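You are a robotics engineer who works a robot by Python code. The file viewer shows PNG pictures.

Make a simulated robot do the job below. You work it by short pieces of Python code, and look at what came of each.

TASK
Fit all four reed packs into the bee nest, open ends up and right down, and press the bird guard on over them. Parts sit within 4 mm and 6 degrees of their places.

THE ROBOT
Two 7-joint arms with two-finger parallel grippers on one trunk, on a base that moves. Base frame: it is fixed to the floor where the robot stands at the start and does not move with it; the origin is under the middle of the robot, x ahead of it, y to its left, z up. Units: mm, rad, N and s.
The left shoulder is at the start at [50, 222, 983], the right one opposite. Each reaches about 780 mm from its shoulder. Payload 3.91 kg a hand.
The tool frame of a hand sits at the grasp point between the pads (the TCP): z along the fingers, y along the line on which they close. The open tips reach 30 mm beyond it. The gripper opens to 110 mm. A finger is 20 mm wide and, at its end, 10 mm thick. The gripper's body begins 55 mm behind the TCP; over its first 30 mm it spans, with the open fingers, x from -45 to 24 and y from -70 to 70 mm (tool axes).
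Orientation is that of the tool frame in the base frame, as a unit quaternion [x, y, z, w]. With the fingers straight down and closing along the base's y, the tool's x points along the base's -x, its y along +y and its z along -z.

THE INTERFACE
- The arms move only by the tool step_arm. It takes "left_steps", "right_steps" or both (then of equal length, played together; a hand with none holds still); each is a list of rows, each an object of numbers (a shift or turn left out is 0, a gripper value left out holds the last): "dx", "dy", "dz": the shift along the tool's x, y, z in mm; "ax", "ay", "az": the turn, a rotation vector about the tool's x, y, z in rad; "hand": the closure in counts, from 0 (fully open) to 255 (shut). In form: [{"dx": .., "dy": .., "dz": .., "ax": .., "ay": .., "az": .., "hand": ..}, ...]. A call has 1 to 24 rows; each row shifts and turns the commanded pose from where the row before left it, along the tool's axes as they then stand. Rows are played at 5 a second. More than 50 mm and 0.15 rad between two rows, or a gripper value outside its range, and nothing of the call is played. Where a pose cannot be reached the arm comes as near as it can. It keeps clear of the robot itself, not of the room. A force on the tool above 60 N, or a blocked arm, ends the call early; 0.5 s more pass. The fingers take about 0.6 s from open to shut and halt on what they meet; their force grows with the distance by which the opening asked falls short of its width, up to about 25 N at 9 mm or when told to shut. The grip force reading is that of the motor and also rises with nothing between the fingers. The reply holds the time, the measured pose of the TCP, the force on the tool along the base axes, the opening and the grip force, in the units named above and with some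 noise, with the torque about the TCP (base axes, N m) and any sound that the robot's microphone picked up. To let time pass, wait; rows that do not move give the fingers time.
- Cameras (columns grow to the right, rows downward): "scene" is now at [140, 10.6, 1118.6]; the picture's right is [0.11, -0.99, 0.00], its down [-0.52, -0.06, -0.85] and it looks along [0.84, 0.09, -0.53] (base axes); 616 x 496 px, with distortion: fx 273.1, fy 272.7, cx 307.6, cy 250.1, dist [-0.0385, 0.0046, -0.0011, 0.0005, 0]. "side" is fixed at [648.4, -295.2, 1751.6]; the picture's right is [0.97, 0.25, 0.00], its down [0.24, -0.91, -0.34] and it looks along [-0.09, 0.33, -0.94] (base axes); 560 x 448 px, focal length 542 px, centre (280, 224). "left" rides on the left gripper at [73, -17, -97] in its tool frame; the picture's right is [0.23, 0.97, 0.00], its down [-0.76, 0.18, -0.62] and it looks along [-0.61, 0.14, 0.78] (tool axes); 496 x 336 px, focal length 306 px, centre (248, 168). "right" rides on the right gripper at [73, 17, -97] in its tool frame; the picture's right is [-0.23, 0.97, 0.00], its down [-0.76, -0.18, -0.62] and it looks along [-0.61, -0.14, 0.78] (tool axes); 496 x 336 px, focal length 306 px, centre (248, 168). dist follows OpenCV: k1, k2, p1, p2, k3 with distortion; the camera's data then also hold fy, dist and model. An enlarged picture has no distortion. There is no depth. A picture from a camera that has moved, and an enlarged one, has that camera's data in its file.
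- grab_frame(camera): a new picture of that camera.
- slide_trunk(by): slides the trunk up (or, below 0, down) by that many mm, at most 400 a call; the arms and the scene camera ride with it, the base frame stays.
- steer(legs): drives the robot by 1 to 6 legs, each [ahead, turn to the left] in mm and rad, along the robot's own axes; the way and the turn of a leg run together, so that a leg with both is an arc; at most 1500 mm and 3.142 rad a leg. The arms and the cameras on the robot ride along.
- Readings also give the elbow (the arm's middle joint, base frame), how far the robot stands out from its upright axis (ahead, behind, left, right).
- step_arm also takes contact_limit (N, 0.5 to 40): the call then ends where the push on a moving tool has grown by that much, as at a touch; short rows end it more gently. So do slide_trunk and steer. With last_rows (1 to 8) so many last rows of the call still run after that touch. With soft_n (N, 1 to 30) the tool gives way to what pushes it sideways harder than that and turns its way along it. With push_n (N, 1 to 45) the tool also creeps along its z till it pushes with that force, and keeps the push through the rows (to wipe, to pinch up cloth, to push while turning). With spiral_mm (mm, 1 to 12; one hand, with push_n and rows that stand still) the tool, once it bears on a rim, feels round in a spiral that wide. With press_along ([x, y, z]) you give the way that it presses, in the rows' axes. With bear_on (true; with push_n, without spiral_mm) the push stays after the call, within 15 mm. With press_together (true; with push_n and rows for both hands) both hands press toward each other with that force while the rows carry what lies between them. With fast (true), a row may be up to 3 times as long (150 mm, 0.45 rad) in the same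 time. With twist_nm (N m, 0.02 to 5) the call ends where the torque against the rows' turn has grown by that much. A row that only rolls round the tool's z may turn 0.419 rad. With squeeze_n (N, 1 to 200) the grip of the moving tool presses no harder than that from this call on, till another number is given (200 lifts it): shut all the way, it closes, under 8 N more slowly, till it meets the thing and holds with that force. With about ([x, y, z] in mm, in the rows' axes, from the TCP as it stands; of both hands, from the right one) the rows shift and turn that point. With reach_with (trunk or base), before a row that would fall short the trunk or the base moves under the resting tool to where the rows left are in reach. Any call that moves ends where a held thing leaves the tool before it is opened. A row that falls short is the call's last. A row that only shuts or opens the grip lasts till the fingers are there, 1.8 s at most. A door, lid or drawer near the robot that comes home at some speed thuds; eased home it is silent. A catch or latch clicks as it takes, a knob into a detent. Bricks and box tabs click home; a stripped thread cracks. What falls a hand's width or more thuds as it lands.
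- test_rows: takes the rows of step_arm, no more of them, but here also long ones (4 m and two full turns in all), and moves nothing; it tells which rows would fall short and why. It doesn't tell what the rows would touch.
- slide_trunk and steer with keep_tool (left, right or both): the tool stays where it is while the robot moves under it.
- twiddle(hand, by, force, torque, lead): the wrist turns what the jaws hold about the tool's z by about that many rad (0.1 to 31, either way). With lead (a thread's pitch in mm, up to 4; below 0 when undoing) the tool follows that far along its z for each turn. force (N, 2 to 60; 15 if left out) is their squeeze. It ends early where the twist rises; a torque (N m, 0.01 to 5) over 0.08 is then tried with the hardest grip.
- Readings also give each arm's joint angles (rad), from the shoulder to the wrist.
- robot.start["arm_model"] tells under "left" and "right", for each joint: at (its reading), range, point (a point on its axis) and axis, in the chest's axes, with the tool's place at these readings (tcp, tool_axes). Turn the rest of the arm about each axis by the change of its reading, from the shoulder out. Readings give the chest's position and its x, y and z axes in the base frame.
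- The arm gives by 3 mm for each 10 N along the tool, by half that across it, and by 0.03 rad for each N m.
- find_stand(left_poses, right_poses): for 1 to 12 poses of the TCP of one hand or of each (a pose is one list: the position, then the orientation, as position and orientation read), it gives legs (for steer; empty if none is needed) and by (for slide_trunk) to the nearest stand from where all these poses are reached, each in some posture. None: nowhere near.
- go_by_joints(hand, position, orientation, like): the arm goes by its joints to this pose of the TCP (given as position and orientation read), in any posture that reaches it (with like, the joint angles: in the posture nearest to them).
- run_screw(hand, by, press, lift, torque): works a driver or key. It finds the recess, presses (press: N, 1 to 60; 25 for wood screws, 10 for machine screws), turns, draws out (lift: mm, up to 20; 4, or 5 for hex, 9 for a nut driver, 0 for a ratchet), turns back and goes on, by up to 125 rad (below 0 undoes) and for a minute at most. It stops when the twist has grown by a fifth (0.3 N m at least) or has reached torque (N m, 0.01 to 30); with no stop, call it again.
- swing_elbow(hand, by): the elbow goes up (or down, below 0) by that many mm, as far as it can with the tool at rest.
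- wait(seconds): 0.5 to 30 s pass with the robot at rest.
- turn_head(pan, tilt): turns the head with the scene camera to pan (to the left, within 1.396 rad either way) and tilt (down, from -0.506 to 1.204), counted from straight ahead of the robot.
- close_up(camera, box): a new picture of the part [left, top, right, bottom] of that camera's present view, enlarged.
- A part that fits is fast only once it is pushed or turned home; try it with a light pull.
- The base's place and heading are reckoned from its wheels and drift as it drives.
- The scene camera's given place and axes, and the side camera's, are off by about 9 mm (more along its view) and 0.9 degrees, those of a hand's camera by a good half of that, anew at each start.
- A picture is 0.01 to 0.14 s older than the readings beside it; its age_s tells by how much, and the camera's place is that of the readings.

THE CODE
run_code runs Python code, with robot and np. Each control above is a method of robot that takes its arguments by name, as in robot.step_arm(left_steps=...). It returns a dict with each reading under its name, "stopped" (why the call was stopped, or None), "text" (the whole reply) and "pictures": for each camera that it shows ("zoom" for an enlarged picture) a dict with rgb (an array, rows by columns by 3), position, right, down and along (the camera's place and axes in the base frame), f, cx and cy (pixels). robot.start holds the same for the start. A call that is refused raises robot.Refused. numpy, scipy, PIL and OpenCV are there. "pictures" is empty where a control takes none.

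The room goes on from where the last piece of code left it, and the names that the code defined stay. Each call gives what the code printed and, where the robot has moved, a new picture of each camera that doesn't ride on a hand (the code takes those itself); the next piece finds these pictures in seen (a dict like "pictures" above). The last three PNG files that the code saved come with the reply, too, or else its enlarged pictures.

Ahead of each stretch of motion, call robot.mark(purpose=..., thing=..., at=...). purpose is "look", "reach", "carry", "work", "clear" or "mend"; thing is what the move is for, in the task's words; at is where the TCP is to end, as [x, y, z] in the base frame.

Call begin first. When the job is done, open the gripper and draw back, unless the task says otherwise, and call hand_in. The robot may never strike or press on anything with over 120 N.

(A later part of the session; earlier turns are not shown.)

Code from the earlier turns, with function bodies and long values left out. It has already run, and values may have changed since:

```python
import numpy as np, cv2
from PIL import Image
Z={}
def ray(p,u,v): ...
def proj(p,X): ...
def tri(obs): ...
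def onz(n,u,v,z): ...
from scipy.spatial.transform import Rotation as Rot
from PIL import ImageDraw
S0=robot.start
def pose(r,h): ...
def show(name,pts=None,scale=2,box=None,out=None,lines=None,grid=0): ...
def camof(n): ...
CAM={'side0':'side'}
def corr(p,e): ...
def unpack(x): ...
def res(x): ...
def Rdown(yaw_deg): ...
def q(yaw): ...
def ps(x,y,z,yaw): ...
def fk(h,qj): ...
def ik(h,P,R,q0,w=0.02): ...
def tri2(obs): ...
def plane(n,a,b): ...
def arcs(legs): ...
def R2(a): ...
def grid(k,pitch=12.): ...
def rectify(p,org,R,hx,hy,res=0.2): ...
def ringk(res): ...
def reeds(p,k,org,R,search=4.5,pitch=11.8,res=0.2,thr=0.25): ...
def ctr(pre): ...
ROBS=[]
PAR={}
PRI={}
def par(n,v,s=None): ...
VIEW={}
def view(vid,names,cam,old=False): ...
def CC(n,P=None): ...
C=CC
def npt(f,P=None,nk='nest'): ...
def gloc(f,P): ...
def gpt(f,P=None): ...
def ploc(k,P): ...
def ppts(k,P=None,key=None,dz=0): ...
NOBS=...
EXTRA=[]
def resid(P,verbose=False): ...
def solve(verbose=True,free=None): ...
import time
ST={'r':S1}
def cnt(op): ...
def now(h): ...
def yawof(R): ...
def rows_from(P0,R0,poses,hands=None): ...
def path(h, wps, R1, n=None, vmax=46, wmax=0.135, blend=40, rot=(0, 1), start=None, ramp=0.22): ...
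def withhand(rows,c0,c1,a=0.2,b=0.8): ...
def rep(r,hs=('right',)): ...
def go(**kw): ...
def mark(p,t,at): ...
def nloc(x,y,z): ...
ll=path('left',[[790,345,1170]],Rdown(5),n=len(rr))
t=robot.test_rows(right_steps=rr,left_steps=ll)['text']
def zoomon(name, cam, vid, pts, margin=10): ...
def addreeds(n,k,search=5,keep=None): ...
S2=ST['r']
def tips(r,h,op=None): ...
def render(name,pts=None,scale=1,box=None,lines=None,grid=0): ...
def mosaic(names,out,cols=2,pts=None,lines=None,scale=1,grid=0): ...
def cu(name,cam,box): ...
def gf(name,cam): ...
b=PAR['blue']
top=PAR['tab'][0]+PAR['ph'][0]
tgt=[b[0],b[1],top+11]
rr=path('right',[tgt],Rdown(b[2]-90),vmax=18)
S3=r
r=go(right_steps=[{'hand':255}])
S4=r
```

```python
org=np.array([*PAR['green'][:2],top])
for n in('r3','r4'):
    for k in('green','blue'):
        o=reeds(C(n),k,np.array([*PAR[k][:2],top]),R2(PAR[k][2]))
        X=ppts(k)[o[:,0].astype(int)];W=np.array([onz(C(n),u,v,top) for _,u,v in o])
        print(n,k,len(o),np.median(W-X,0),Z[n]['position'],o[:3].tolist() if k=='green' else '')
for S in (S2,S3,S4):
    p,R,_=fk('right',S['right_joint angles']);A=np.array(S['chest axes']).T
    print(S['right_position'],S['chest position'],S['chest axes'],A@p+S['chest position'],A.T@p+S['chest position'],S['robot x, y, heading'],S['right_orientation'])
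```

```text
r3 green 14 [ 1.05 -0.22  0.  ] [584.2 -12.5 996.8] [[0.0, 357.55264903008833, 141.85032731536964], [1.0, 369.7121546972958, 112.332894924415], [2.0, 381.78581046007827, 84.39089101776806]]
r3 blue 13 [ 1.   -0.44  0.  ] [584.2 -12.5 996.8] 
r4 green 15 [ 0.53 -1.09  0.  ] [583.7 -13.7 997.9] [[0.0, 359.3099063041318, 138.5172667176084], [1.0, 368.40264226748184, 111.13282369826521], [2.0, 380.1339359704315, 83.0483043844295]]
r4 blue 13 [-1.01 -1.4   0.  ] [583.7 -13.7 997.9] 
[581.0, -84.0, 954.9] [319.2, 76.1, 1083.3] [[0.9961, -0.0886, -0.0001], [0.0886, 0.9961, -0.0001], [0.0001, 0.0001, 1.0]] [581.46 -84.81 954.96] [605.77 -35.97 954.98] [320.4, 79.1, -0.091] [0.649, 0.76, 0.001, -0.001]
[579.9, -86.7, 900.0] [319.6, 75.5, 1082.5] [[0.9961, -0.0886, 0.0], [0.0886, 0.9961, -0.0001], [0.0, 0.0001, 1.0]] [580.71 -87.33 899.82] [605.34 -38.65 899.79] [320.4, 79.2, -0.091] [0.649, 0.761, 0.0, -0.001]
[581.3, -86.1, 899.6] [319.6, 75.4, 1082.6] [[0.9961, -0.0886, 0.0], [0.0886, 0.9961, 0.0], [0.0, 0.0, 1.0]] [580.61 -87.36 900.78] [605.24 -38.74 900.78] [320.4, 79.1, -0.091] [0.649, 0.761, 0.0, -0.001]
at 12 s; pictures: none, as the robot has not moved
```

```python
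def view(vid,names,cam,old=False):
    par('V'+vid,np.zeros(6),np.array([.6,.6,.6,.0015,.0015,.0015])*(0.05 if cam=='side' else 1))
    for n in names: VIEW[n]=(vid,cam,old)
for n in list(PRI):
    if n[0]=='V' and n[1] in 'lrc': PRI[n]=(np.zeros(6),np.array([.6,.6,.6,.0015,.0015,.0015]))
addreeds('r3_b','blue');addreeds('r3','green');addreeds('r4','green')
# nominal mounts from the start readings
MOUNT={}
for h,n in(('left','l0'),('right','r0')):
    sg=-1 if h=='left' else 1
    Pp,R=pose(S0,h);p=Z[n];B=np.array([p['right'],p['down'],p['along']]).T
    MOUNT[h]=(R.T@(p['position']-Pp),R.T@B); print(MOUNT[h])
s=solve()
o=reeds(C('r4_b'),'blue',np.array([*PAR['blue'][:2],top]),R2(PAR['blue'][2]))
top=PAR['tab'][0]+PAR['ph'][0]
W=np.array([onz(C('r4_b'),u,v,top) for _,u,v in o]);print((W-ppts('blue')[o[:,0].astype(int)]))
```

```text
r3_b blue 12
r3 green 14
r4 green 15
(array([ 72.84, -18.05, -96.1 ]), array([[ 0.23, -0.76, -0.61],
       [ 0.97,  0.18,  0.14],
       [ 0.  , -0.62,  0.78]]))
(array([ 75.37,  16.55, -96.2 ]), array([[-0.23, -0.76, -0.61],
       [ 0.97, -0.18, -0.14],
       [-0.  , -0.62,  0.78]]))
Eside [ 1.33 -4.13 -6.16  0.17 -0.65 -0.09] +- [2.3  2.52 2.23 0.16 0.15 0.12]
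Escene [-4.01  2.72 13.36 -0.53 -0.5  -0.  ] +- [0.96 1.13 1.16 0.09 0.11 0.1 ]
Eleft [-3.59  1.19  0.91  0.01 -0.59 -0.34] +- [0.6  0.87 1.23 0.15 0.19 0.13]
Eright [ 4.28  1.46  3.78 -0.08  0.35  0.09] +- [0.43 0.84 1.15 0.12 0.14 0.1 ]
fing [-0.02  1.68  0.35] +- [0.14 0.32 1.24]
drift [ 0.91 -3.4   0.43 -0.09] +- [0.86 0.88 0.68 0.1 ]
nest [675.64 117.91   1.25] +- [0.68 0.66 0.13]
ndim [ 67.05  84.95  12.61  66.85   9.13 131.51] +- [0.2  0.25 0.21 0.43 0.65 0.53]
blk [-12.34   5.91   7.95  17.2   67.17] +- [0.3  0.18 0.12 0.25 0.48]
tab [802.61] +- [1.57]
ph [87.59] +- [0.48]
blue [580.36 -86.5    9.  ] +- [0.46 0.6  0.21]
green [655.9  -68.39  -9.67] +- [0.5  0.59 0.2 ]
brown [ 671.45 -185.85   18.34] +- [0.58 0.72 0.2 ]
black [889.79 124.52  14.83] +- [0.99 0.88 0.22]
pc [1.69] +- [0.17]
guard [ 821.39 -121.61    1.78] +- [0.87 0.83 0.18]
gdim [84.81 66.84 41.21  7.66 58.6   8.32] +- [0.37 0.27 0.62 0.44 0.58 0.4 ]
[[-1.34 -0.63  0.  ]
 [-1.45 -0.43  0.  ]
 [-1.55  0.45  0.  ]
 [-1.06  0.24  0.  ]
 [-1.29 -0.35  0.  ]
 [-1.12 -0.01  0.  ]
 [-1.3  -0.36  0.  ]
 [-1.2   0.07  0.  ]
 [-0.98  0.02  0.  ]
 [-1.18 -0.16  0.  ]
 [-1.27 -0.45  0.  ]
 [-1.14 -0.1   0.  ]]
at 12 s; pictures: none, as the robot has not moved
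```

```python
P,R=now('right')
tgt=nloc(-42,30,985)
rr=path('right',[[P[0],P[1],1008],[tgt[0],tgt[1],1008],tgt],Rdown(PAR['nest'][2]-90),rot=(0.25,.85),blend=35,vmax=40)
t=robot.test_rows(right_steps=rr)['text'];print(len(rr),t,tgt)
if t.startswith('every'):
    mark('carry','blue reed pack',nloc(-42,30,909))
    r=go(right_steps=rr);S5=r
    time.sleep(0.5)
    gf('r5','right');gf('c5','scene')
    NF=['top.'+c for c in('NL','NR','FL','FR')]+['seam.'+c for c in('NL','NR','FL','FR')]+['hole.'+c for c in('NL','NR','FL','FR')]+['floor.'+c for c in('NL','NR','FL','FR')]
    NP=lambda:np.array([npt(f) for f in NF])
    mosaic(['r5'],'m0',pts=NP(),scale=2)
```

```text
11 every row is in reach [632.99 146.99 985.  ]
t 14.8 stopped None
right [633.2 145.5 984.7] yaw -88.70 tilt [ 0.16 -0.16] F [0.1, 0.7, -0.5] T [0.0, -0.01, 0.03] op 22.1 g 24.9 elbow [577.2, -119.0, 1272.8] q [2.295, -0.101, -1.902, 1.691, -0.841, 1.18, -0.168]
  > right joints allow a turn about the tool's z of: [0.524, -2.967]
at 15 s; pictures: scene, side, m0.png
```

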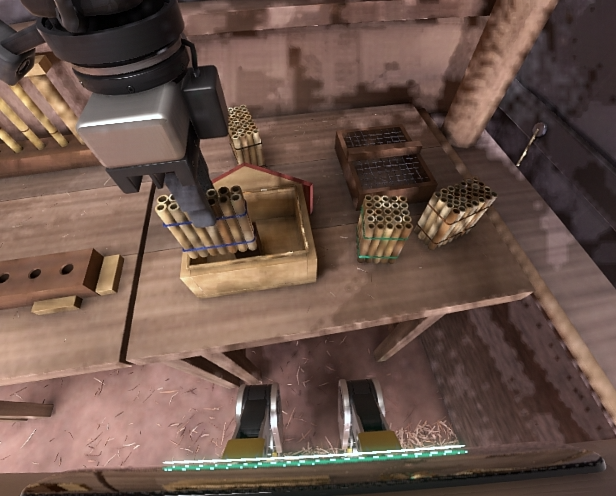

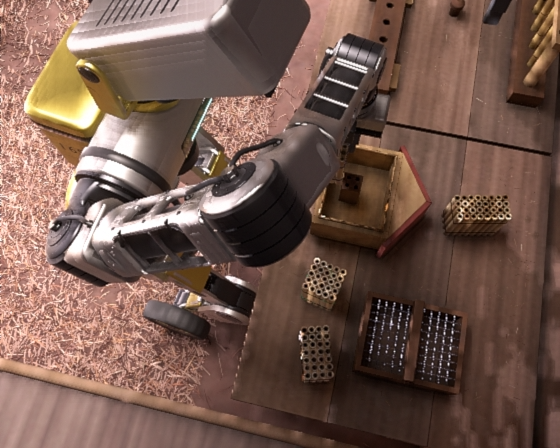

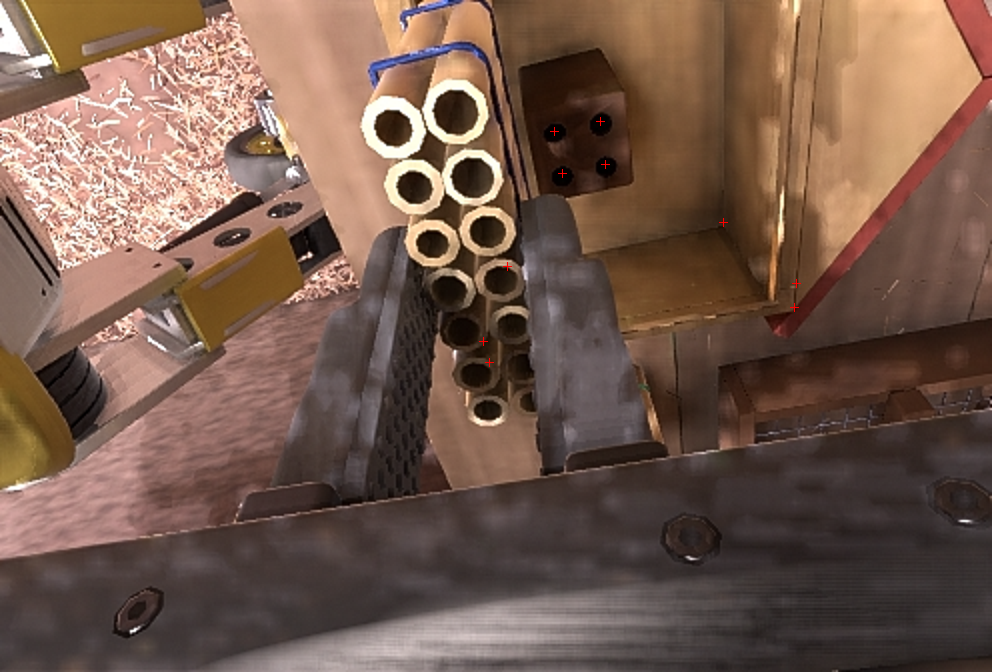

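```python
def zb(name,vid,box): cu(name,VIEW[vid][1],box); VIEW[name]=VIEW[vid]
zb('r5_a','r5',[255,10,420,175]); zb('r5_b','r5',[170,0,300,215]); zb('r5_c','r5',[380,0,496,170])
zb('c5_a','c5',[145,175,275,280]); zb('c5_n','c5',[170,160,325,305])
mosaic(['r5_a'],'m0',pts=NP(),scale=2.5,grid=20)
P,R=now('right')
held=ploc('blue',PAR)@R2(PAR['nest'][2]).T+P-[0,0,10]
mosaic(['c5_a'],'m1',pts=np.vstack([NP(),held,held-[0,0,87.6]]),scale=2,grid=20)
mosaic(['r5_b','c5_n'],'m2',pts=np.vstack([NP(),held]),scale=1,grid=20)
```

```text
at 15 s; pictures: m0.png, m1.png, m2.png
```

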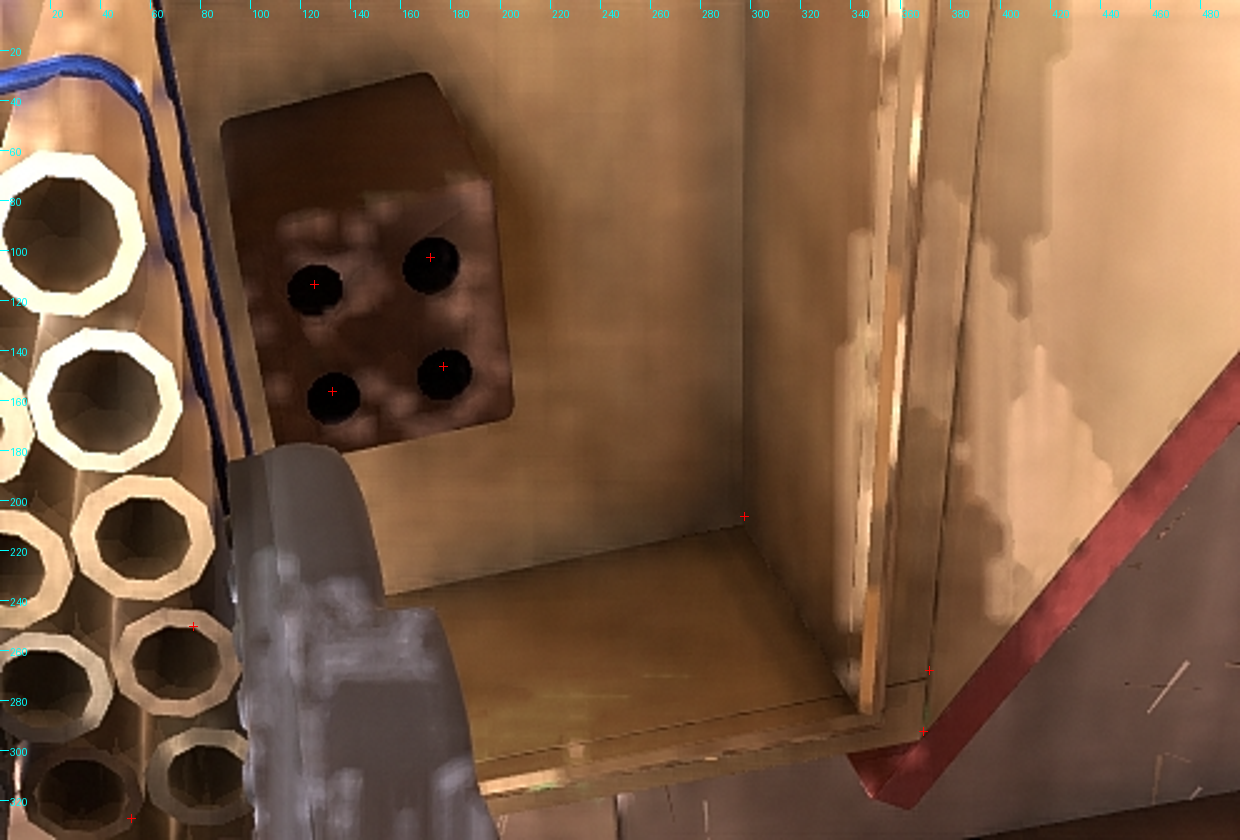

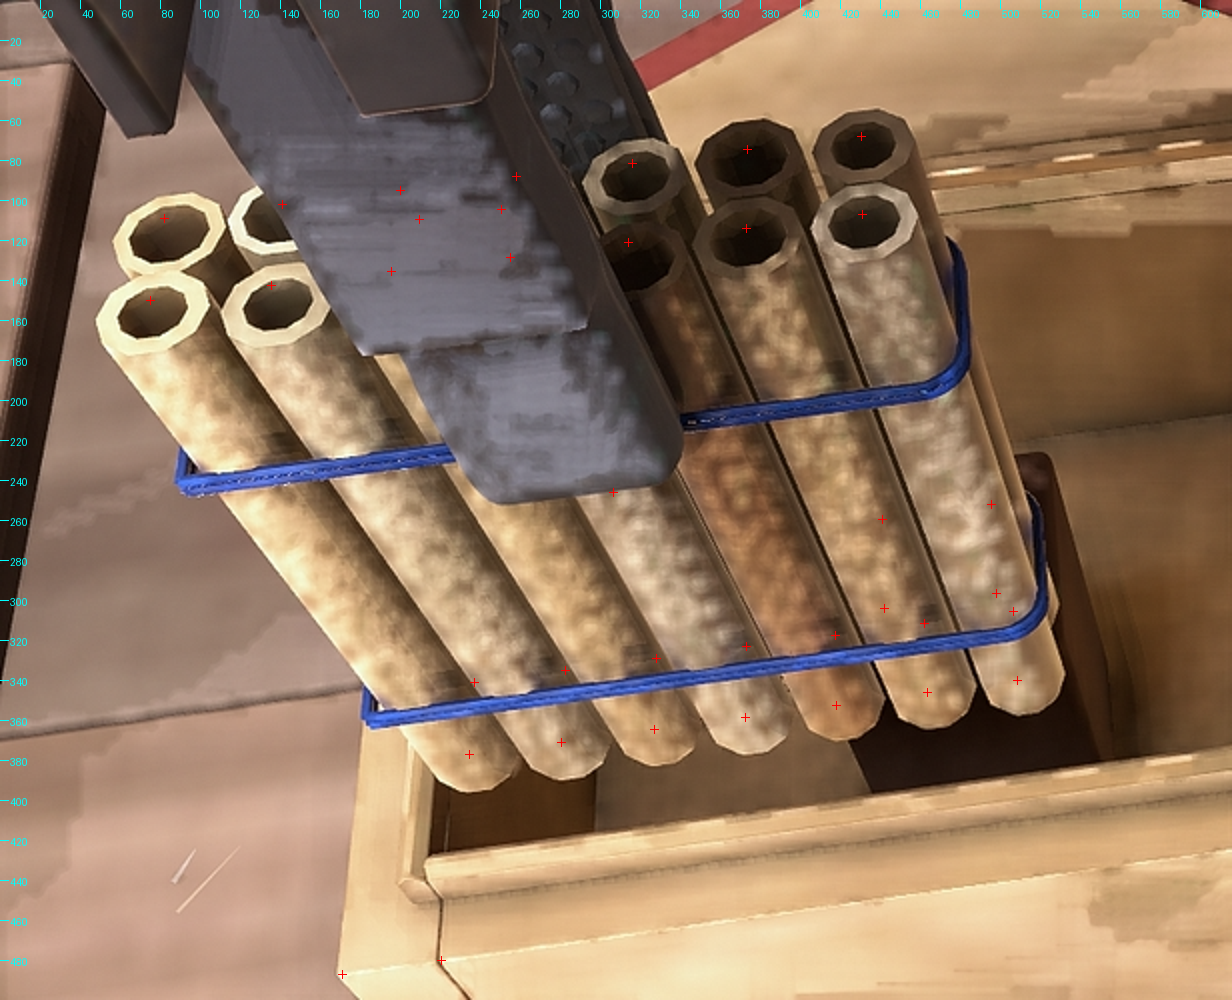

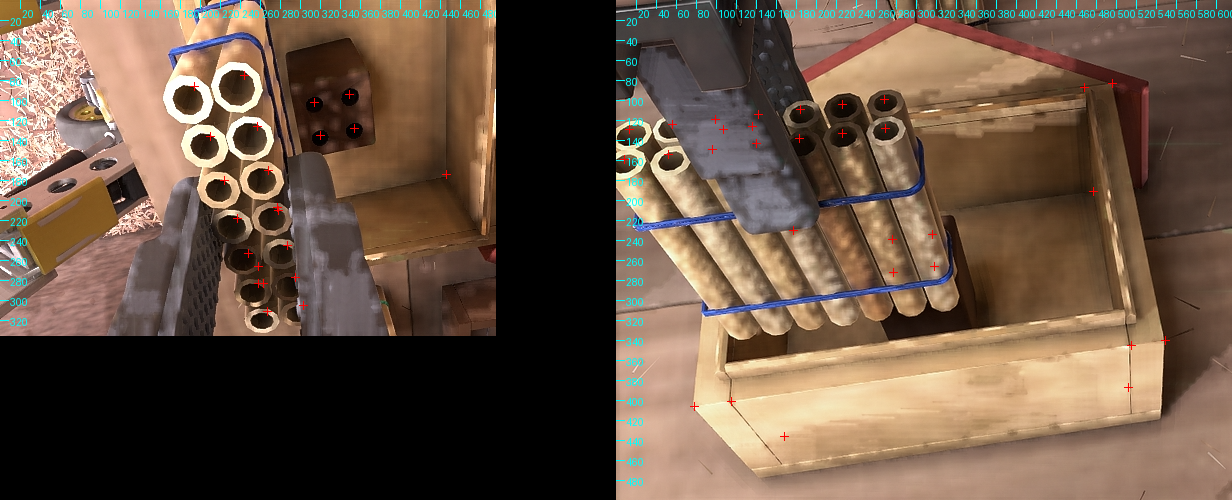

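```python
NOBS['r5_a']={'hole.NL':(126,115.7),'hole.FL':(172.4,106),'hole.NR':(133.6,159),'hole.FR':(177.6,149.5),'floor.FR':(297.6,209.5),'seam.FR':(371.5,270.8),'top.FR':(370,293.5)}
NOBS['c5_n']={'top.NL':(77,408),'top.NR':(549.5,343),'top.FR':(497,85.5),'seam.NL':(114.5,403),'seam.NR':(515,348),'floor.FR':(478,194.5),'bot.NR':(545.5,419),'apex.':(300,12.5)}
NOBS['c5_a']={'top.NL':(169.5,488.5),'seam.NL':(220.5,482)}
HELD={}  # key -> (pack, [(picture, obs)], [(picture, idx, u, v)] lowest points)
def hR(h): return Rot.from_rotvec(np.radians([h[4],h[5],0])).as_matrix()@R2(h[3])
def hpts(key,P=None,dz=0):
    P=P or PAR;h=P[key];k=HELD[key][0]
    return (ploc(k,P)+[0,0,dz])@hR(h).T+h[:3]
ANG=np.linspace(0,2*np.pi,72,endpoint=False);CIRC=np.c_[np.cos(ANG),np.sin(ANG),0*ANG]
def heldres(P,cam,add):
    for key,(k,tops,lows) in HELD.items():
        X=hpts(key,P)
        for n,o in tops:
            c=cam(n);add((key,n),proj(c,X[o[:,0].astype(int)])-o[:,1:],max(0.7,0.35*c['f']/np.linalg.norm(X[0]-c['position']))*np.sqrt(max(1,len(o)/8)))
        B=hpts(key,P,-P['ph'][0])
        if lows:
            e=[]
            for n,i,u,v in lows:
                c=cam(n);p0=proj(c,B[i]);J=np.array([proj(c,B[i]+a)-p0 for a in([1,0,0],[0,1,0])]).T
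                d=J[1]/np.linalg.norm(J[1])*5.5
                e.append((proj(c,B[i]+[d[0],d[1],0])-[u,v])*[0.5,1])
            add((key,'lows'),np.array(e),1.5)
EXTRA[:]=[heldres]
def addheld(key,k,org,yaw,pics,lows=(),search=5,thr=0.25):
    par(key,[*org,yaw,0,0],[5,5,5,2,1,1]);tops=[]
    for n in pics:
        o=reeds(C(n),k,np.array(org),R2(yaw),search=search,thr=thr);print(n,len(o));tops.append((n,o))
    HELD[key]=(k,tops,list(lows))
def innest(X): return R2(PAR['nest'][2]).T@(np.asarray(X)-[*PAR['nest'][:2],0])
def heldrep(key):
    h=PAR[key];bot=h[:3]+hR(h)@[0,0,-PAR['ph'][0]]
    print('top',innest(h[:3]),'bottom',innest(bot),'yaw rel',h[3]-PAR['nest'][2],'tilt',h[4:]);return bot
lows=[('c5_a',6-i,u/2,v/2) for i,(u,v) in enumerate([(473,791),(566,779),(660,765),(750,754),(840,741),(932,728),(1025,715)])]
addheld('h5','blue',P-[1,1.5,10],PAR['nest'][2],['r5_b','c5_a'],lows)
s=solve();_=resid(PAR,True);heldrep('h5');print(PAR['Vr5'],PAR['Vc5'])
mosaic(['r5_b','c5_a'],'m0',pts=np.vstack([hpts('h5'),hpts('h5',dz=-PAR['ph'][0])]),scale=1)
```

```text
r5_b 13
c5_a 9
Eside [ 1.19 -4.29 -5.94  0.16 -0.65 -0.09] +- [2.29 2.5  2.03 0.16 0.14 0.12]
Escene [-3.55  2.56 13.36 -0.5  -0.51 -0.02] +- [0.84 1.   1.11 0.09 0.1  0.1 ]
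Eleft [-3.46  1.27  0.79  0.02 -0.63 -0.35] +- [0.58 0.85 1.19 0.14 0.18 0.13]
Eright [ 4.38  1.48  3.69 -0.09  0.32  0.09] +- [0.37 0.8  1.1  0.11 0.11 0.09]
fing [-0.02  1.7   0.3 ] +- [0.14 0.32 1.19]
drift [ 1.04 -3.48  0.31 -0.12] +- [0.79 0.86 0.64 0.1 ]
nest [675.64 117.6    1.21] +- [0.52 0.56 0.12]
ndim [ 67.01  84.99  12.71  66.68   9.08 131.17] +- [0.17 0.21 0.16 0.41 0.59 0.52]
blk [-12.37   5.92   7.95  17.18  67.02] +- [0.24 0.16 0.09 0.25 0.46]
tab [802.97] +- [1.43]
ph [87.48] +- [0.45]
blue [580.3  -86.63   8.98] +- [0.42 0.56 0.21]
green [655.79 -68.56  -9.69] +- [0.44 0.54 0.19]
brown [ 671.3  -185.96   18.33] +- [0.55 0.65 0.2 ]
black [889.61 124.11  14.81] +- [0.78 0.74 0.21]
pc [1.76] +- [0.15]
guard [ 821.16 -121.81    1.76] +- [0.75 0.73 0.17]
gdim [84.76 66.8  41.14  7.65 58.53  8.32] +- [0.35 0.26 0.61 0.44 0.57 0.4 ]
h5 [631.07 144.17 975.86   1.19  -0.64  -1.29] +- [0.52 0.57 1.32 0.26 0.22 0.26]
c1_nest mean [-0.16  0.02] max 2.4
s_nest mean [0.  0.2] max 1.2
c_nest mean [-0.42 -0.03] max 4.5
l_nest mean [-0.01  0.03] max 2.6
r1_nest mean [0.42 0.36] max 1.0
l1_k mean [-0.4 -1.3] max 1.3
r5_a mean [-0.03  0.02] max 1.2
c5_n mean [-0.04 -0.24] max 1.6
c5_a mean [-0.04  0.45] max 0.7
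s_guard mean [ 0.22 -0.4 ] max 4.8
c1_guard mean [ 0.46 -0.4 ] max 2.8
c_guard mean [0.61 1.28] max 3.3
r1_guard mean [0.83 0.73] max 4.2
('s_packs', 'blue') mean [-0.02 -0.01] max 0.4
('s_packs', 'green') mean [-0.06 -0.14] max 0.6
('s_packs', 'brown') mean [-0.02  0.2 ] max 0.4
('s_p4', 'black') mean [-0.   -0.19] max 1.4
('c_packs', 'blue') mean [-0.01  0.1 ] max 2.0
('c_packs', 'green') mean [-0.1 -0.4] max 1.7
('c_packs', 'brown') mean [0.   0.03] max 1.5
('r_packs', 'blue') mean [-0.18  0.06] max 1.1
('r_packs', 'green') mean [0.02 0.02] max 1.2
('r_packs', 'brown') mean [ 0.15 -0.08] max 1.2
('c1_blue', 'blue') mean [ 0.01 -0.4 ] max 3.3
('c1_gr', 'green') mean [-0.08  0.26] max 1.9
('c1_gr', 'brown') mean [-0.05  0.05] max 1.7
('c1_k', 'black') mean [0.17 0.1 ] max 3.5
('r1_packs', 'green') mean [-0.14 -0.04] max 0.6
('r1_packs', 'brown') mean [0.02 0.02] max 0.7
('l1_k', 'black') mean [-0.    0.07] max 0.8
('r2_b', 'blue') mean [-0.02 -0.27] max 1.7
('r2_g', 'green') mean [0.14 0.19] max 2.5
('r3_b', 'blue') mean [-0.19 -0.23] max 1.9
('r3', 'green') mean [0.16 0.02] max 2.8
('r4', 'green') mean [ 0.01 -0.1 ] max 1.2
('h5', 'r5_b') mean [ 0.13 -0.02] max 3.6
('h5', 'c5_a') mean [ 0.14 -0.27] max 4.0
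('h5', 'lows') mean [-0.05  0.05] max 0.7
top [-44.    27.51 975.86] bottom [-42.05  26.48 888.41] yaw rel -0.028003566905222765 tilt [-0.64 -1.29]
[-0.06 -0.39 -0.35  0.   -0.    0.  ] [ 0.2  -0.15 -0.02  0.   -0.   -0.  ]
at 15 s; pictures: m0.png
```

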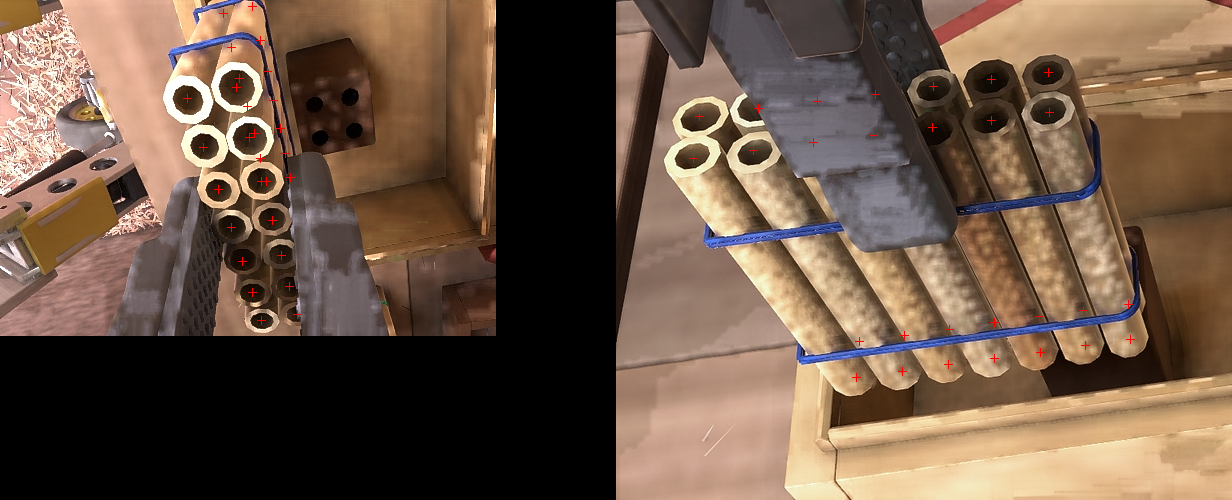

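```python
ims=[render(n,box=[170,0,280,130],scale=4,grid=10) for n in('r3','r4','r5')]
Image.fromarray(np.hstack([np.array(i) for i in ims])).save('m0.png')
B=ppts('blue',dz=-PAR['ph'][0])
render('c1_blue',proj(C('c1_blue'),np.vstack([B[i]+CIRC[::4]*5.6 for i in range(7)])),scale=2,box=[20,230,460,470],grid=20).save('m1.png')
print({k:ST['r'][k] for k in ST['r'] if k.startswith('right')})
```

```text
{'right_position': [633.2, 145.5, 984.7], 'right_orientation': [0.699, 0.715, 0.0, 0.002], 'right_contact_force': [0.1, 0.7, -0.5], 'right_ft_torque': [0.0, -0.01, 0.03], 'right_opening': 22.1, 'right_grasp_force': 24.9, 'right_joint angles': [2.295, -0.101, -1.902, 1.691, -0.841, 1.18, -0.168], 'right_elbow': [577.2, -119.0, 1272.8], "right joints allow a turn about the tool's z of": [0.524, -2.967]}
at 15 s; pictures: m0.png, m1.png
```

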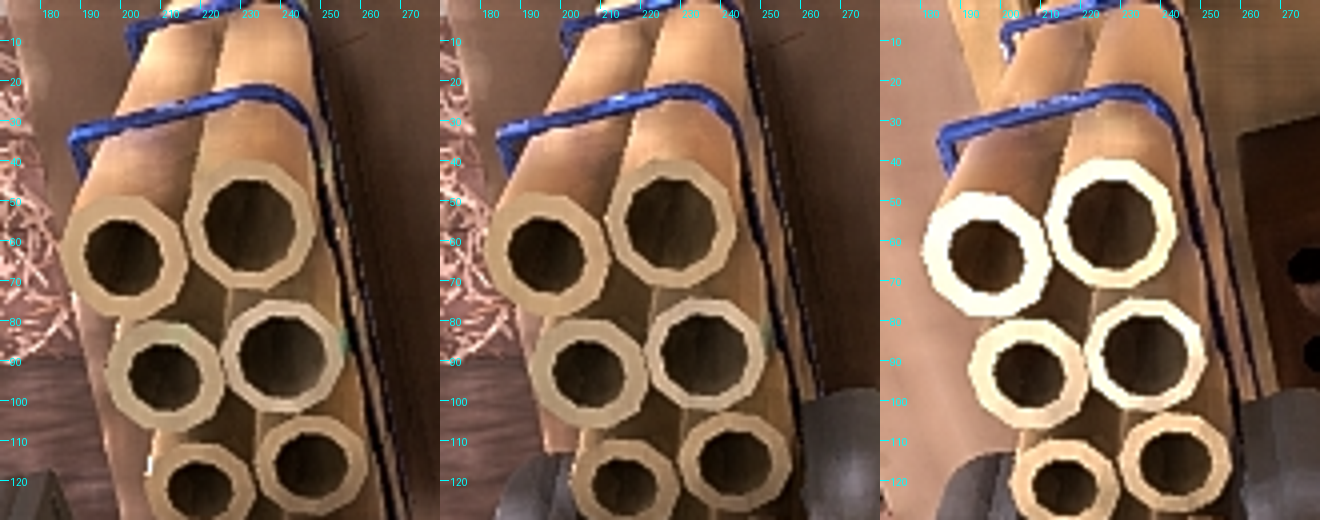

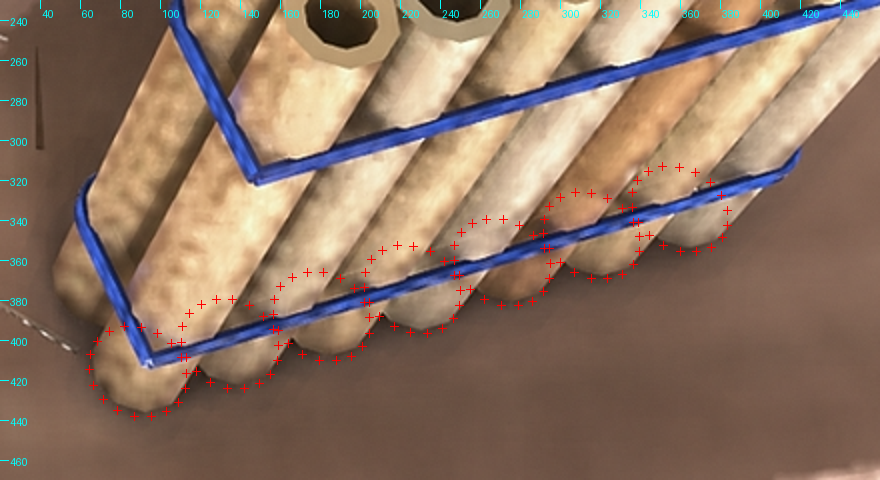

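```python
def xform(h,cur,des):
    # TCP pose that takes a held thing from pose cur to pose des (x,y,z,yaw,tx,ty)
    P,R=now(h);dR=hR(des)@hR(cur).T
    return np.asarray(des[:3])+dR@(P-cur[:3]),dR@R
cur=PAR['h5'].copy();cur[4:]=[-0.4,-1.0]
des=np.array([*nloc(-41.9,30.2,881+87.5),PAR['nest'][2],0,0])
Pn,Rn=xform('right',cur,des);print(Pn)
r=go(right_steps=path('right',[Pn],Rn,n=3))
time.sleep(0.6)
gf('r6','right');gf('c6','scene')
zb('r6_a','r6',[255,10,420,175]); zb('r6_b','r6',[170,0,300,215]);zb('c6_a','c6',[145,175,275,280]); zb('c6_n','c6',[170,160,325,305])
par('h6',des,[5,5,5,2,1,1]);HELD['h6']=('blue',[],[])
def lowpts(key,n,idx):
    c=C(n);B=hpts(key,dz=-PAR['ph'][0]);out=[]
    for i in idx:
        p0=proj(c,B[i]);J=np.array([proj(c,B[i]+a)-p0 for a in([1,0,0],[0,1,0])]).T;d=J[1]/np.linalg.norm(J[1])*5.5
        out.append(B[i]+[d[0],d[1],0])
    return np.array(out)
mosaic(['r6_a'],'m0',pts=np.vstack([NP(),hpts('h6')]),scale=2.5,grid=20)
mosaic(['c6_a'],'m1',pts=np.vstack([NP(),hpts('h6'),lowpts('h6','c6_a',range(7))]),scale=2,grid=20)
```

```text
[635.39 148.18 977.31]
t 15.7 stopped None
right [633.3 147.6 976.8] yaw -88.71 tilt [-0.89 -0.25] F [0.3, 0.6, 0.1] T [0.01, 0.01, -0.07] op 22.1 g 24.8 elbow [581.1, -116.5, 1266.2] q [2.269, -0.115, -1.909, 1.669, -0.841, 1.178, -0.176]
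  > right joints allow a turn about the tool's z of: [0.698, -2.967]
at 16 s; pictures: scene, side, m0.png, m1.png
```

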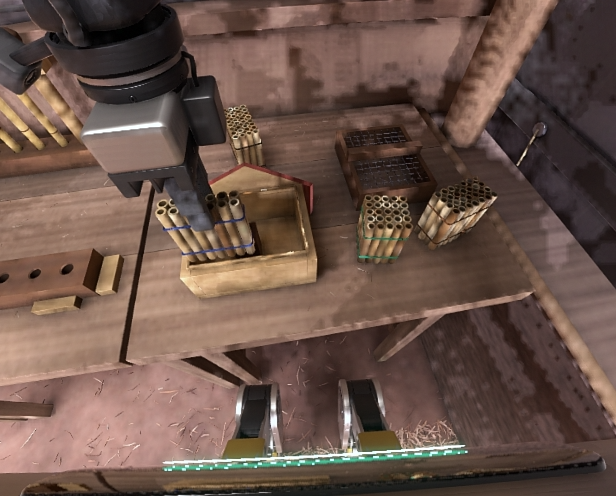

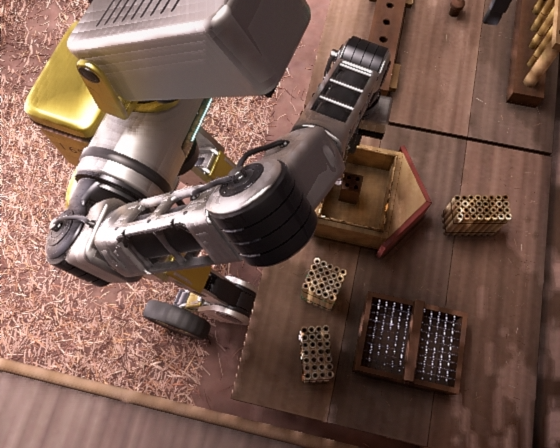

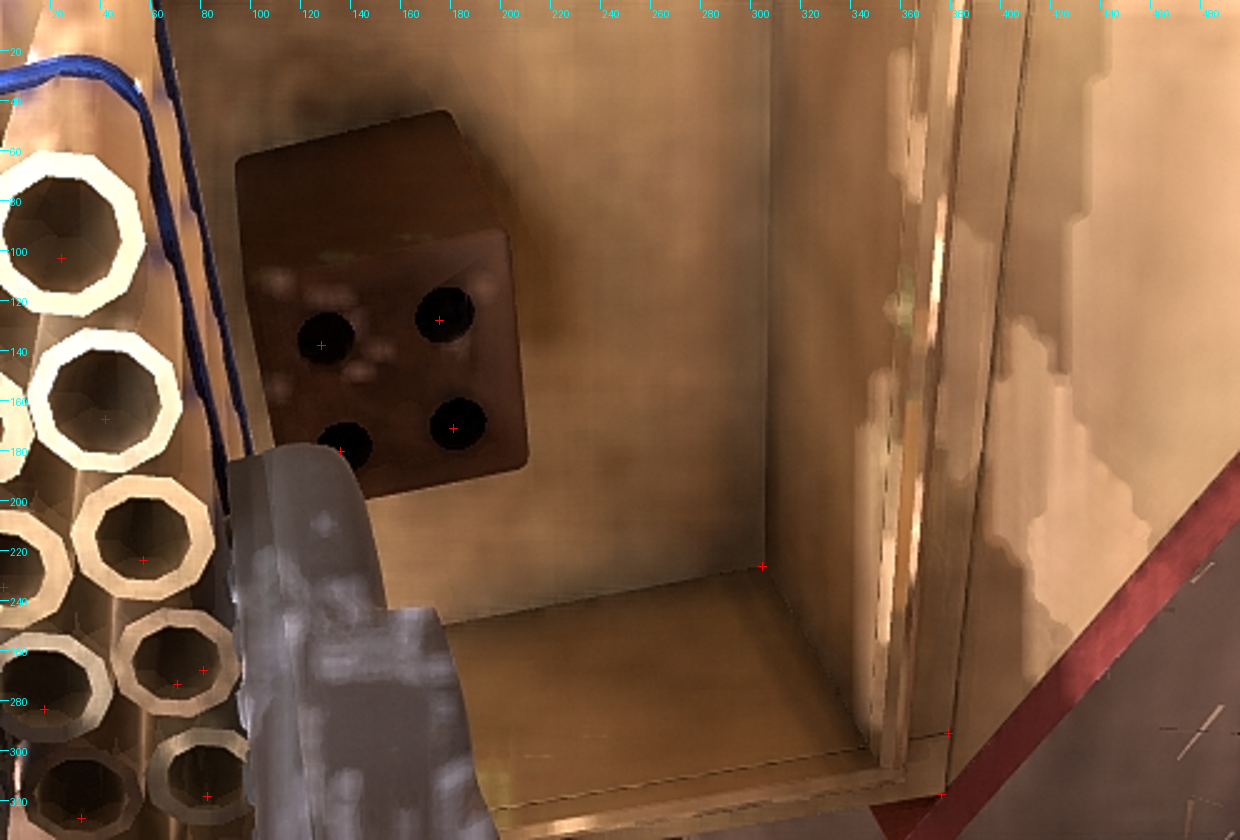

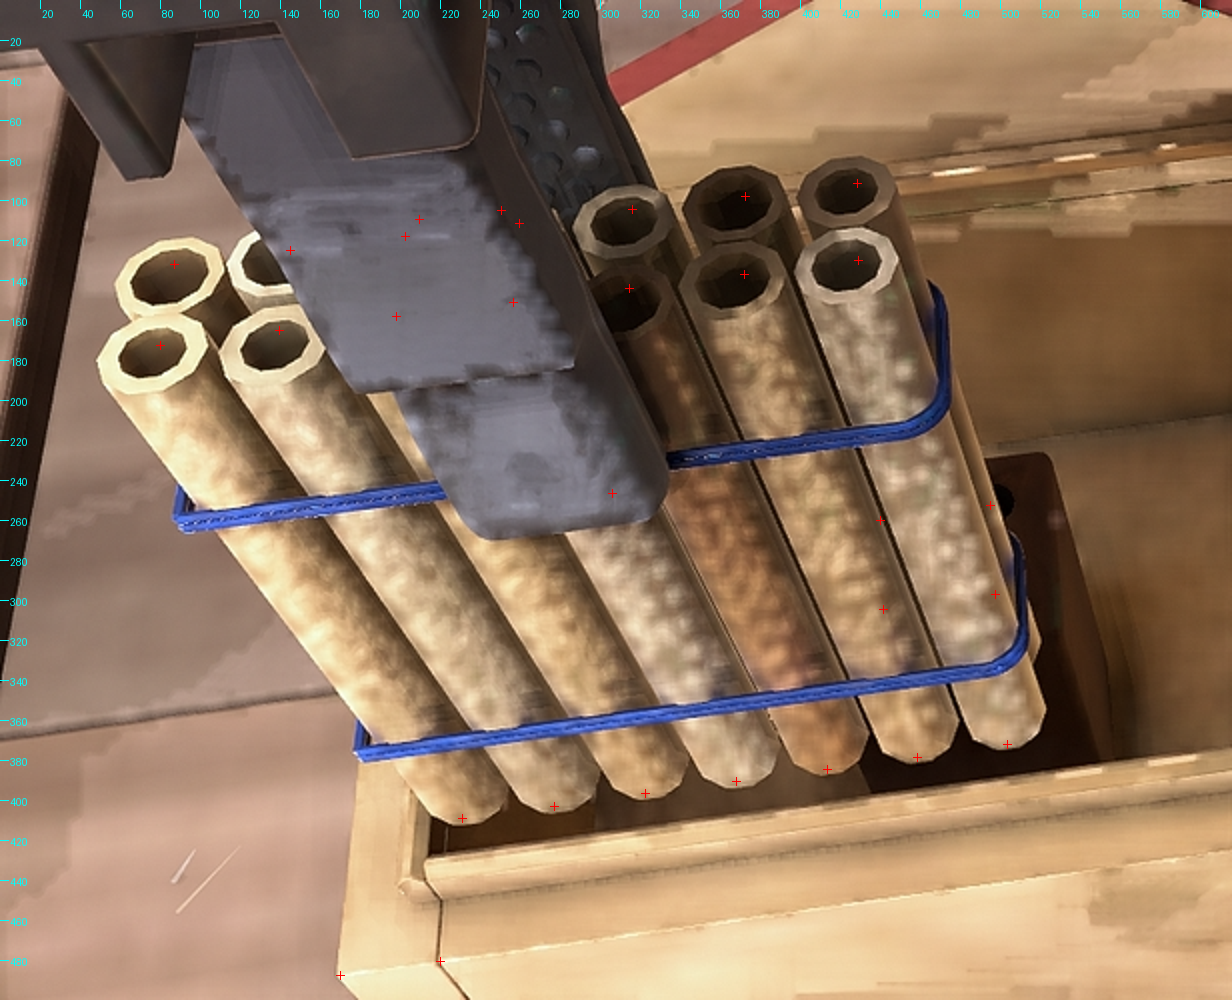

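```python
NOBS['r6_a']={'hole.NL':(130.4,135),'hole.FL':(178,125.7),'hole.FR':(183,169.2),'floor.FR':(306,226),'seam.FR':(380,292.5),'top.FR':(377.5,317)}
NOBS['c6_a']={'top.NL':(169.5,488.5),'seam.NL':(220.5,482)}
NOBS['c6_n']=NOBS['c5_n']
lows=[('c6_a',6-i,u/2,v/2) for i,(u,v) in enumerate([(461,824),(553,813),(645,799),(735,788),(826,775),(916,763),(1008,749)])]
addheld('h6','blue',des[:3],PAR['nest'][2],['r6_b','c6_a'],lows)
RIG=[]
def incam(key,n,P,cam):
    c=cam(n);B=np.array([c['right'],c['down'],c['along']]);h=P[key]
    return B@(h[:3]-c['position']),B@hR(h)
def rigres(P,cam,add):
    for (k1,n1),(k2,n2) in RIG:
        a,A=incam(k1,n1,P,cam);b_,B=incam(k2,n2,P,cam)
        add(('rig',k1,k2),np.r_[a-b_,Rot.from_matrix(A.T@B).as_rotvec()*60],0.08)
EXTRA[:]=[heldres,rigres];RIG.append((('h5','r5'),('h6','r6')))
t0=time.time()
s=solve(free=['Escene','Eright','nest','ndim','blk','tab','ph','h5','h6','Vr5','Vr6','Vc5','Vc6','Vc1']);print(time.time()-t0)
heldrep('h5');heldrep('h6');print(PAR['Vr6'],PAR['Vc6'])
```

```text
r6_b 13
c6_a 10
Escene [-3.51  2.56 13.3  -0.5  -0.51 -0.02] +- [0.44 0.5  0.34 0.06 0.04 0.04]
Eright [ 4.39  1.49  3.68 -0.09  0.32  0.08] +- [0.1  0.13 0.17 0.01 0.02 0.03]
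nest [675.66 117.61   1.2 ] +- [0.15 0.13 0.05]
ndim [ 67.01  85.05  12.78  66.63   9.09 130.98] +- [0.1  0.12 0.13 0.31 0.48 0.42]
blk [-12.26   5.99   7.98  17.17  66.83] +- [0.2  0.15 0.08 0.25 0.35]
tab [802.99] +- [0.3]
ph [87.47] +- [0.26]
h5 [631.16 144.23 975.79   1.19  -0.65  -1.23] +- [0.25 0.23 0.37 0.18 0.16 0.18]
h6 [632.81 147.95 968.2    1.21  -0.54  -0.16] +- [0.25 0.23 0.36 0.18 0.16 0.18]
19.574894189834595
top [-43.94  27.54 975.79] bottom [-42.08  26.51 888.35] yaw rel -0.012425681415745071 tilt [-0.65 -1.23]
top [-42.21  31.22 968.2 ] bottom [-41.99  30.39 880.73] yaw rel 0.01573579889284682 tilt [-0.54 -0.16]
[-0.36  0.38  0.06 -0.   -0.   -0.  ] [ 0.12 -0.19 -0.09  0.   -0.   -0.  ]
at 16 s; pictures: none, as the robot has not moved
```

```python
def lower(h,depth,side=(0,0),limit=5,step=5.,**kw):
    P,R=now(h);n=int(np.ceil(depth/step));poses=[]
    for i in range(1,n+1):
        f=min(1,0.5+i/n);poses.append((P+[side[0]*f,side[1]*f,-depth*i/n],R))
    return go(**{h+'_steps':rows_from(P,R,poses)},contact_limit=limit,**kw)
r=lower('right',71,side=(0.1,-0.7))
```

```text
t 19.4 stopped stopped in row 15 (right hand): the force on the tool changed by as much as was asked; the commanded pose now lies on the row's line, as far along as the tool got
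right [634.7 147.5 910.8] yaw -88.70 tilt [-0.81  0.31] F [-0.8, -0.3, 0.8] T [-0.08, -0.04, -0.03] op 22.1 g 25.0 elbow [595.5, -99.7, 1243.0] q [2.187, -0.178, -2.026, 1.714, -0.925, 1.012, -0.131]
  > right joints allow a turn about the tool's z of: [1.047, -2.967]
  > stopped in row 15 (right hand): the force on the tool changed by as much as was asked; the commanded pose now lies on the row's line, as far along as the tool got
at 19 s; pictures: scene, side
```

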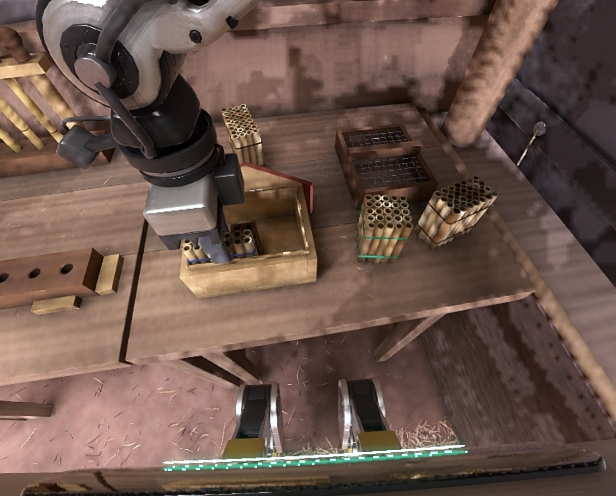

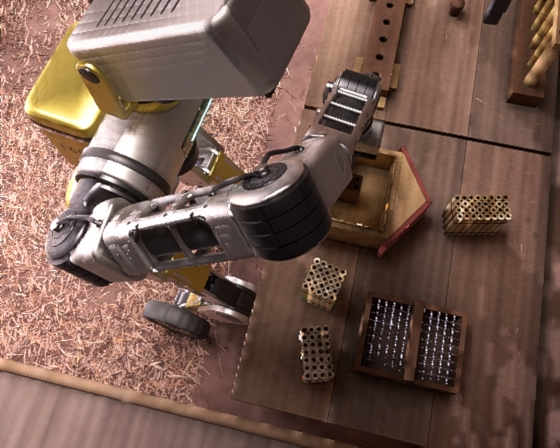

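```python
gf('r7','right');gf('c7','scene')
zb('r7_b','r7',[150,0,400,215]);zb('c7_a','c7',[170,200,275,290])
fin=ploc('blue',PAR)@R2(PAR['nest'][2]).T+nloc(-41.9,30.2,PAR['tab'][0]+PAR['ndim'][4]+PAR['ph'][0])
mosaic(['r7_b'],'m0',pts=np.vstack([NP(),fin]),scale=2,grid=20)
mosaic(['c7_a'],'m1',pts=np.vstack([NP(),fin]),scale=2,grid=20)
```

```text
at 19 s; pictures: m0.png, m1.png
```

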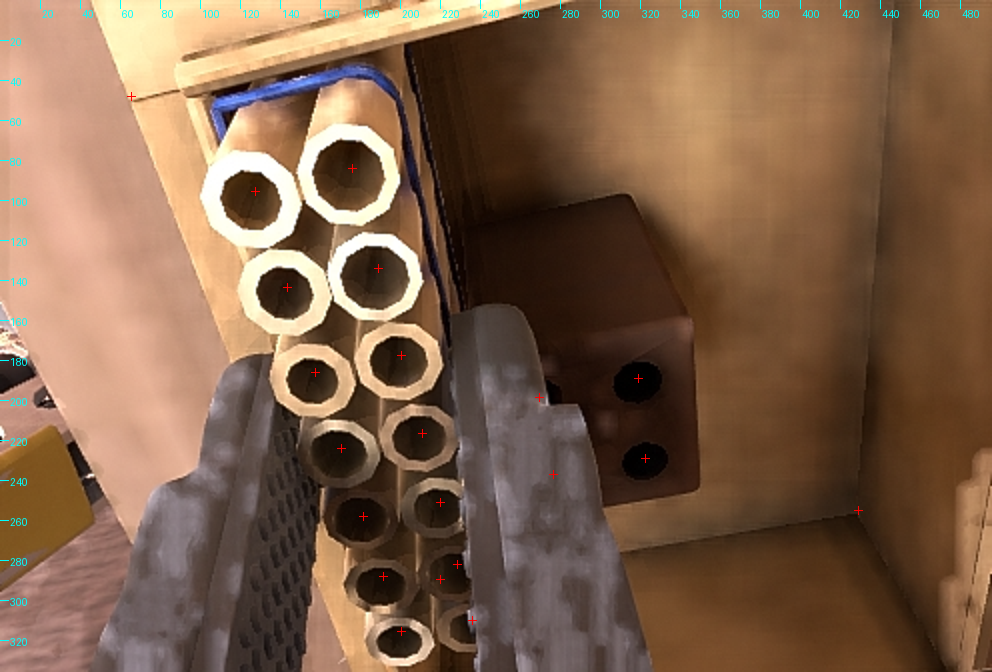

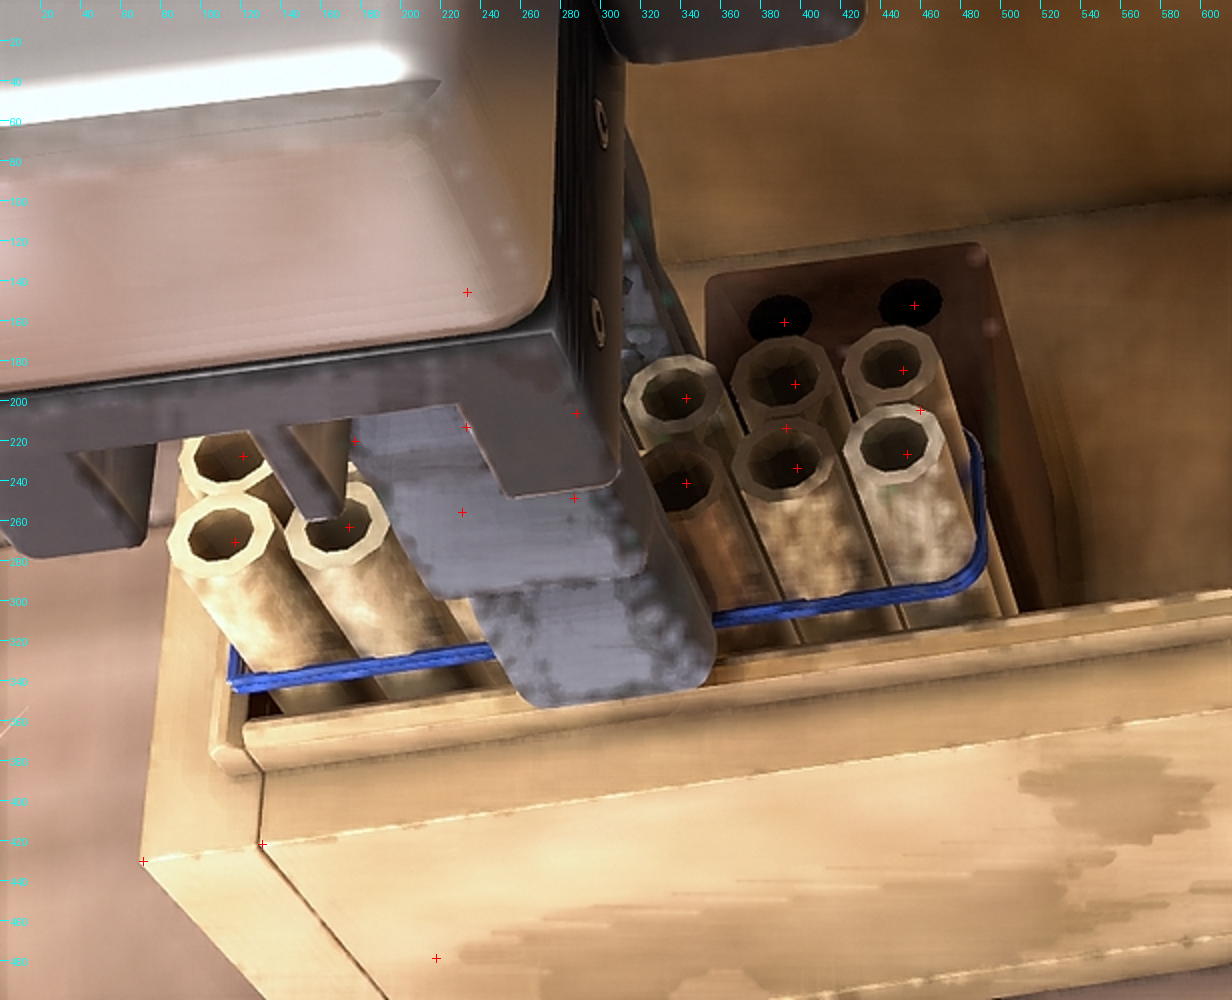

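```python
P,R=now('right');top=PAR['tab'][0]+PAR['ph'][0]
mark('clear','blue reed pack',P+[0,0,45])
r=go(right_steps=[{'hand':cnt(38)}])
b=PAR['brown'];tgt=[b[0],b[1],945]
P,R=now('right')
rr=withhand(path('right',[[P[0],P[1],975],[b[0],b[1],975],tgt],Rdown(b[2]-90),rot=(0.15,.85),blend=35),cnt(38),cnt(70),0.35,0.8)
t=robot.test_rows(right_steps=rr)['text'];print(len(rr),t)
if t.startswith('every'):
    mark('reach','brown reed pack',[b[0],b[1],top+11])
    r=go(right_steps=rr);time.sleep(0.5)
    gf('r8','right');zoomon('r8_b','right','r8',ppts('brown'),22)
    gf('c8','scene');zb('c8_n','c8',[170,160,325,305])
    mosaic(['r8','r8_b'],'m0',pts=ppts('brown'))
    mosaic(['c8_n'],'m1',pts=np.vstack([NP(),fin]),scale=2,grid=20)
```

```text
t 20.0 stopped None
right [634.7 147.5 910.1] yaw -88.70 tilt [-0.81  0.31] F [0.0, -0.6, -0.7] T [0.01, -0.01, 0.02] op 38.0 g 0.1 elbow [595.2, -102.3, 1240.0] q [2.187, -0.18, -2.025, 1.71, -0.925, 1.014, -0.131]
  > right joints allow a turn about the tool's z of: [1.047, -2.967]
11 every row is in reach
t 22.7 stopped None
right [ 670.3 -183.2  946.3] yaw -71.77 tilt [-0.04 -0.25] F [-0.1, -0.3, -0.8] T [0.02, 0.03, 0.01] op 70.1 g 0.1 elbow [483.3, -398.4, 1184.5] q [2.206, 0.96, -2.136, 2.096, -1.279, 1.384, -0.972]
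  > right joints allow a turn about the tool's z of: [4.014, -1.92]
at 23 s; pictures: scene, side, m0.png, m1.png
```

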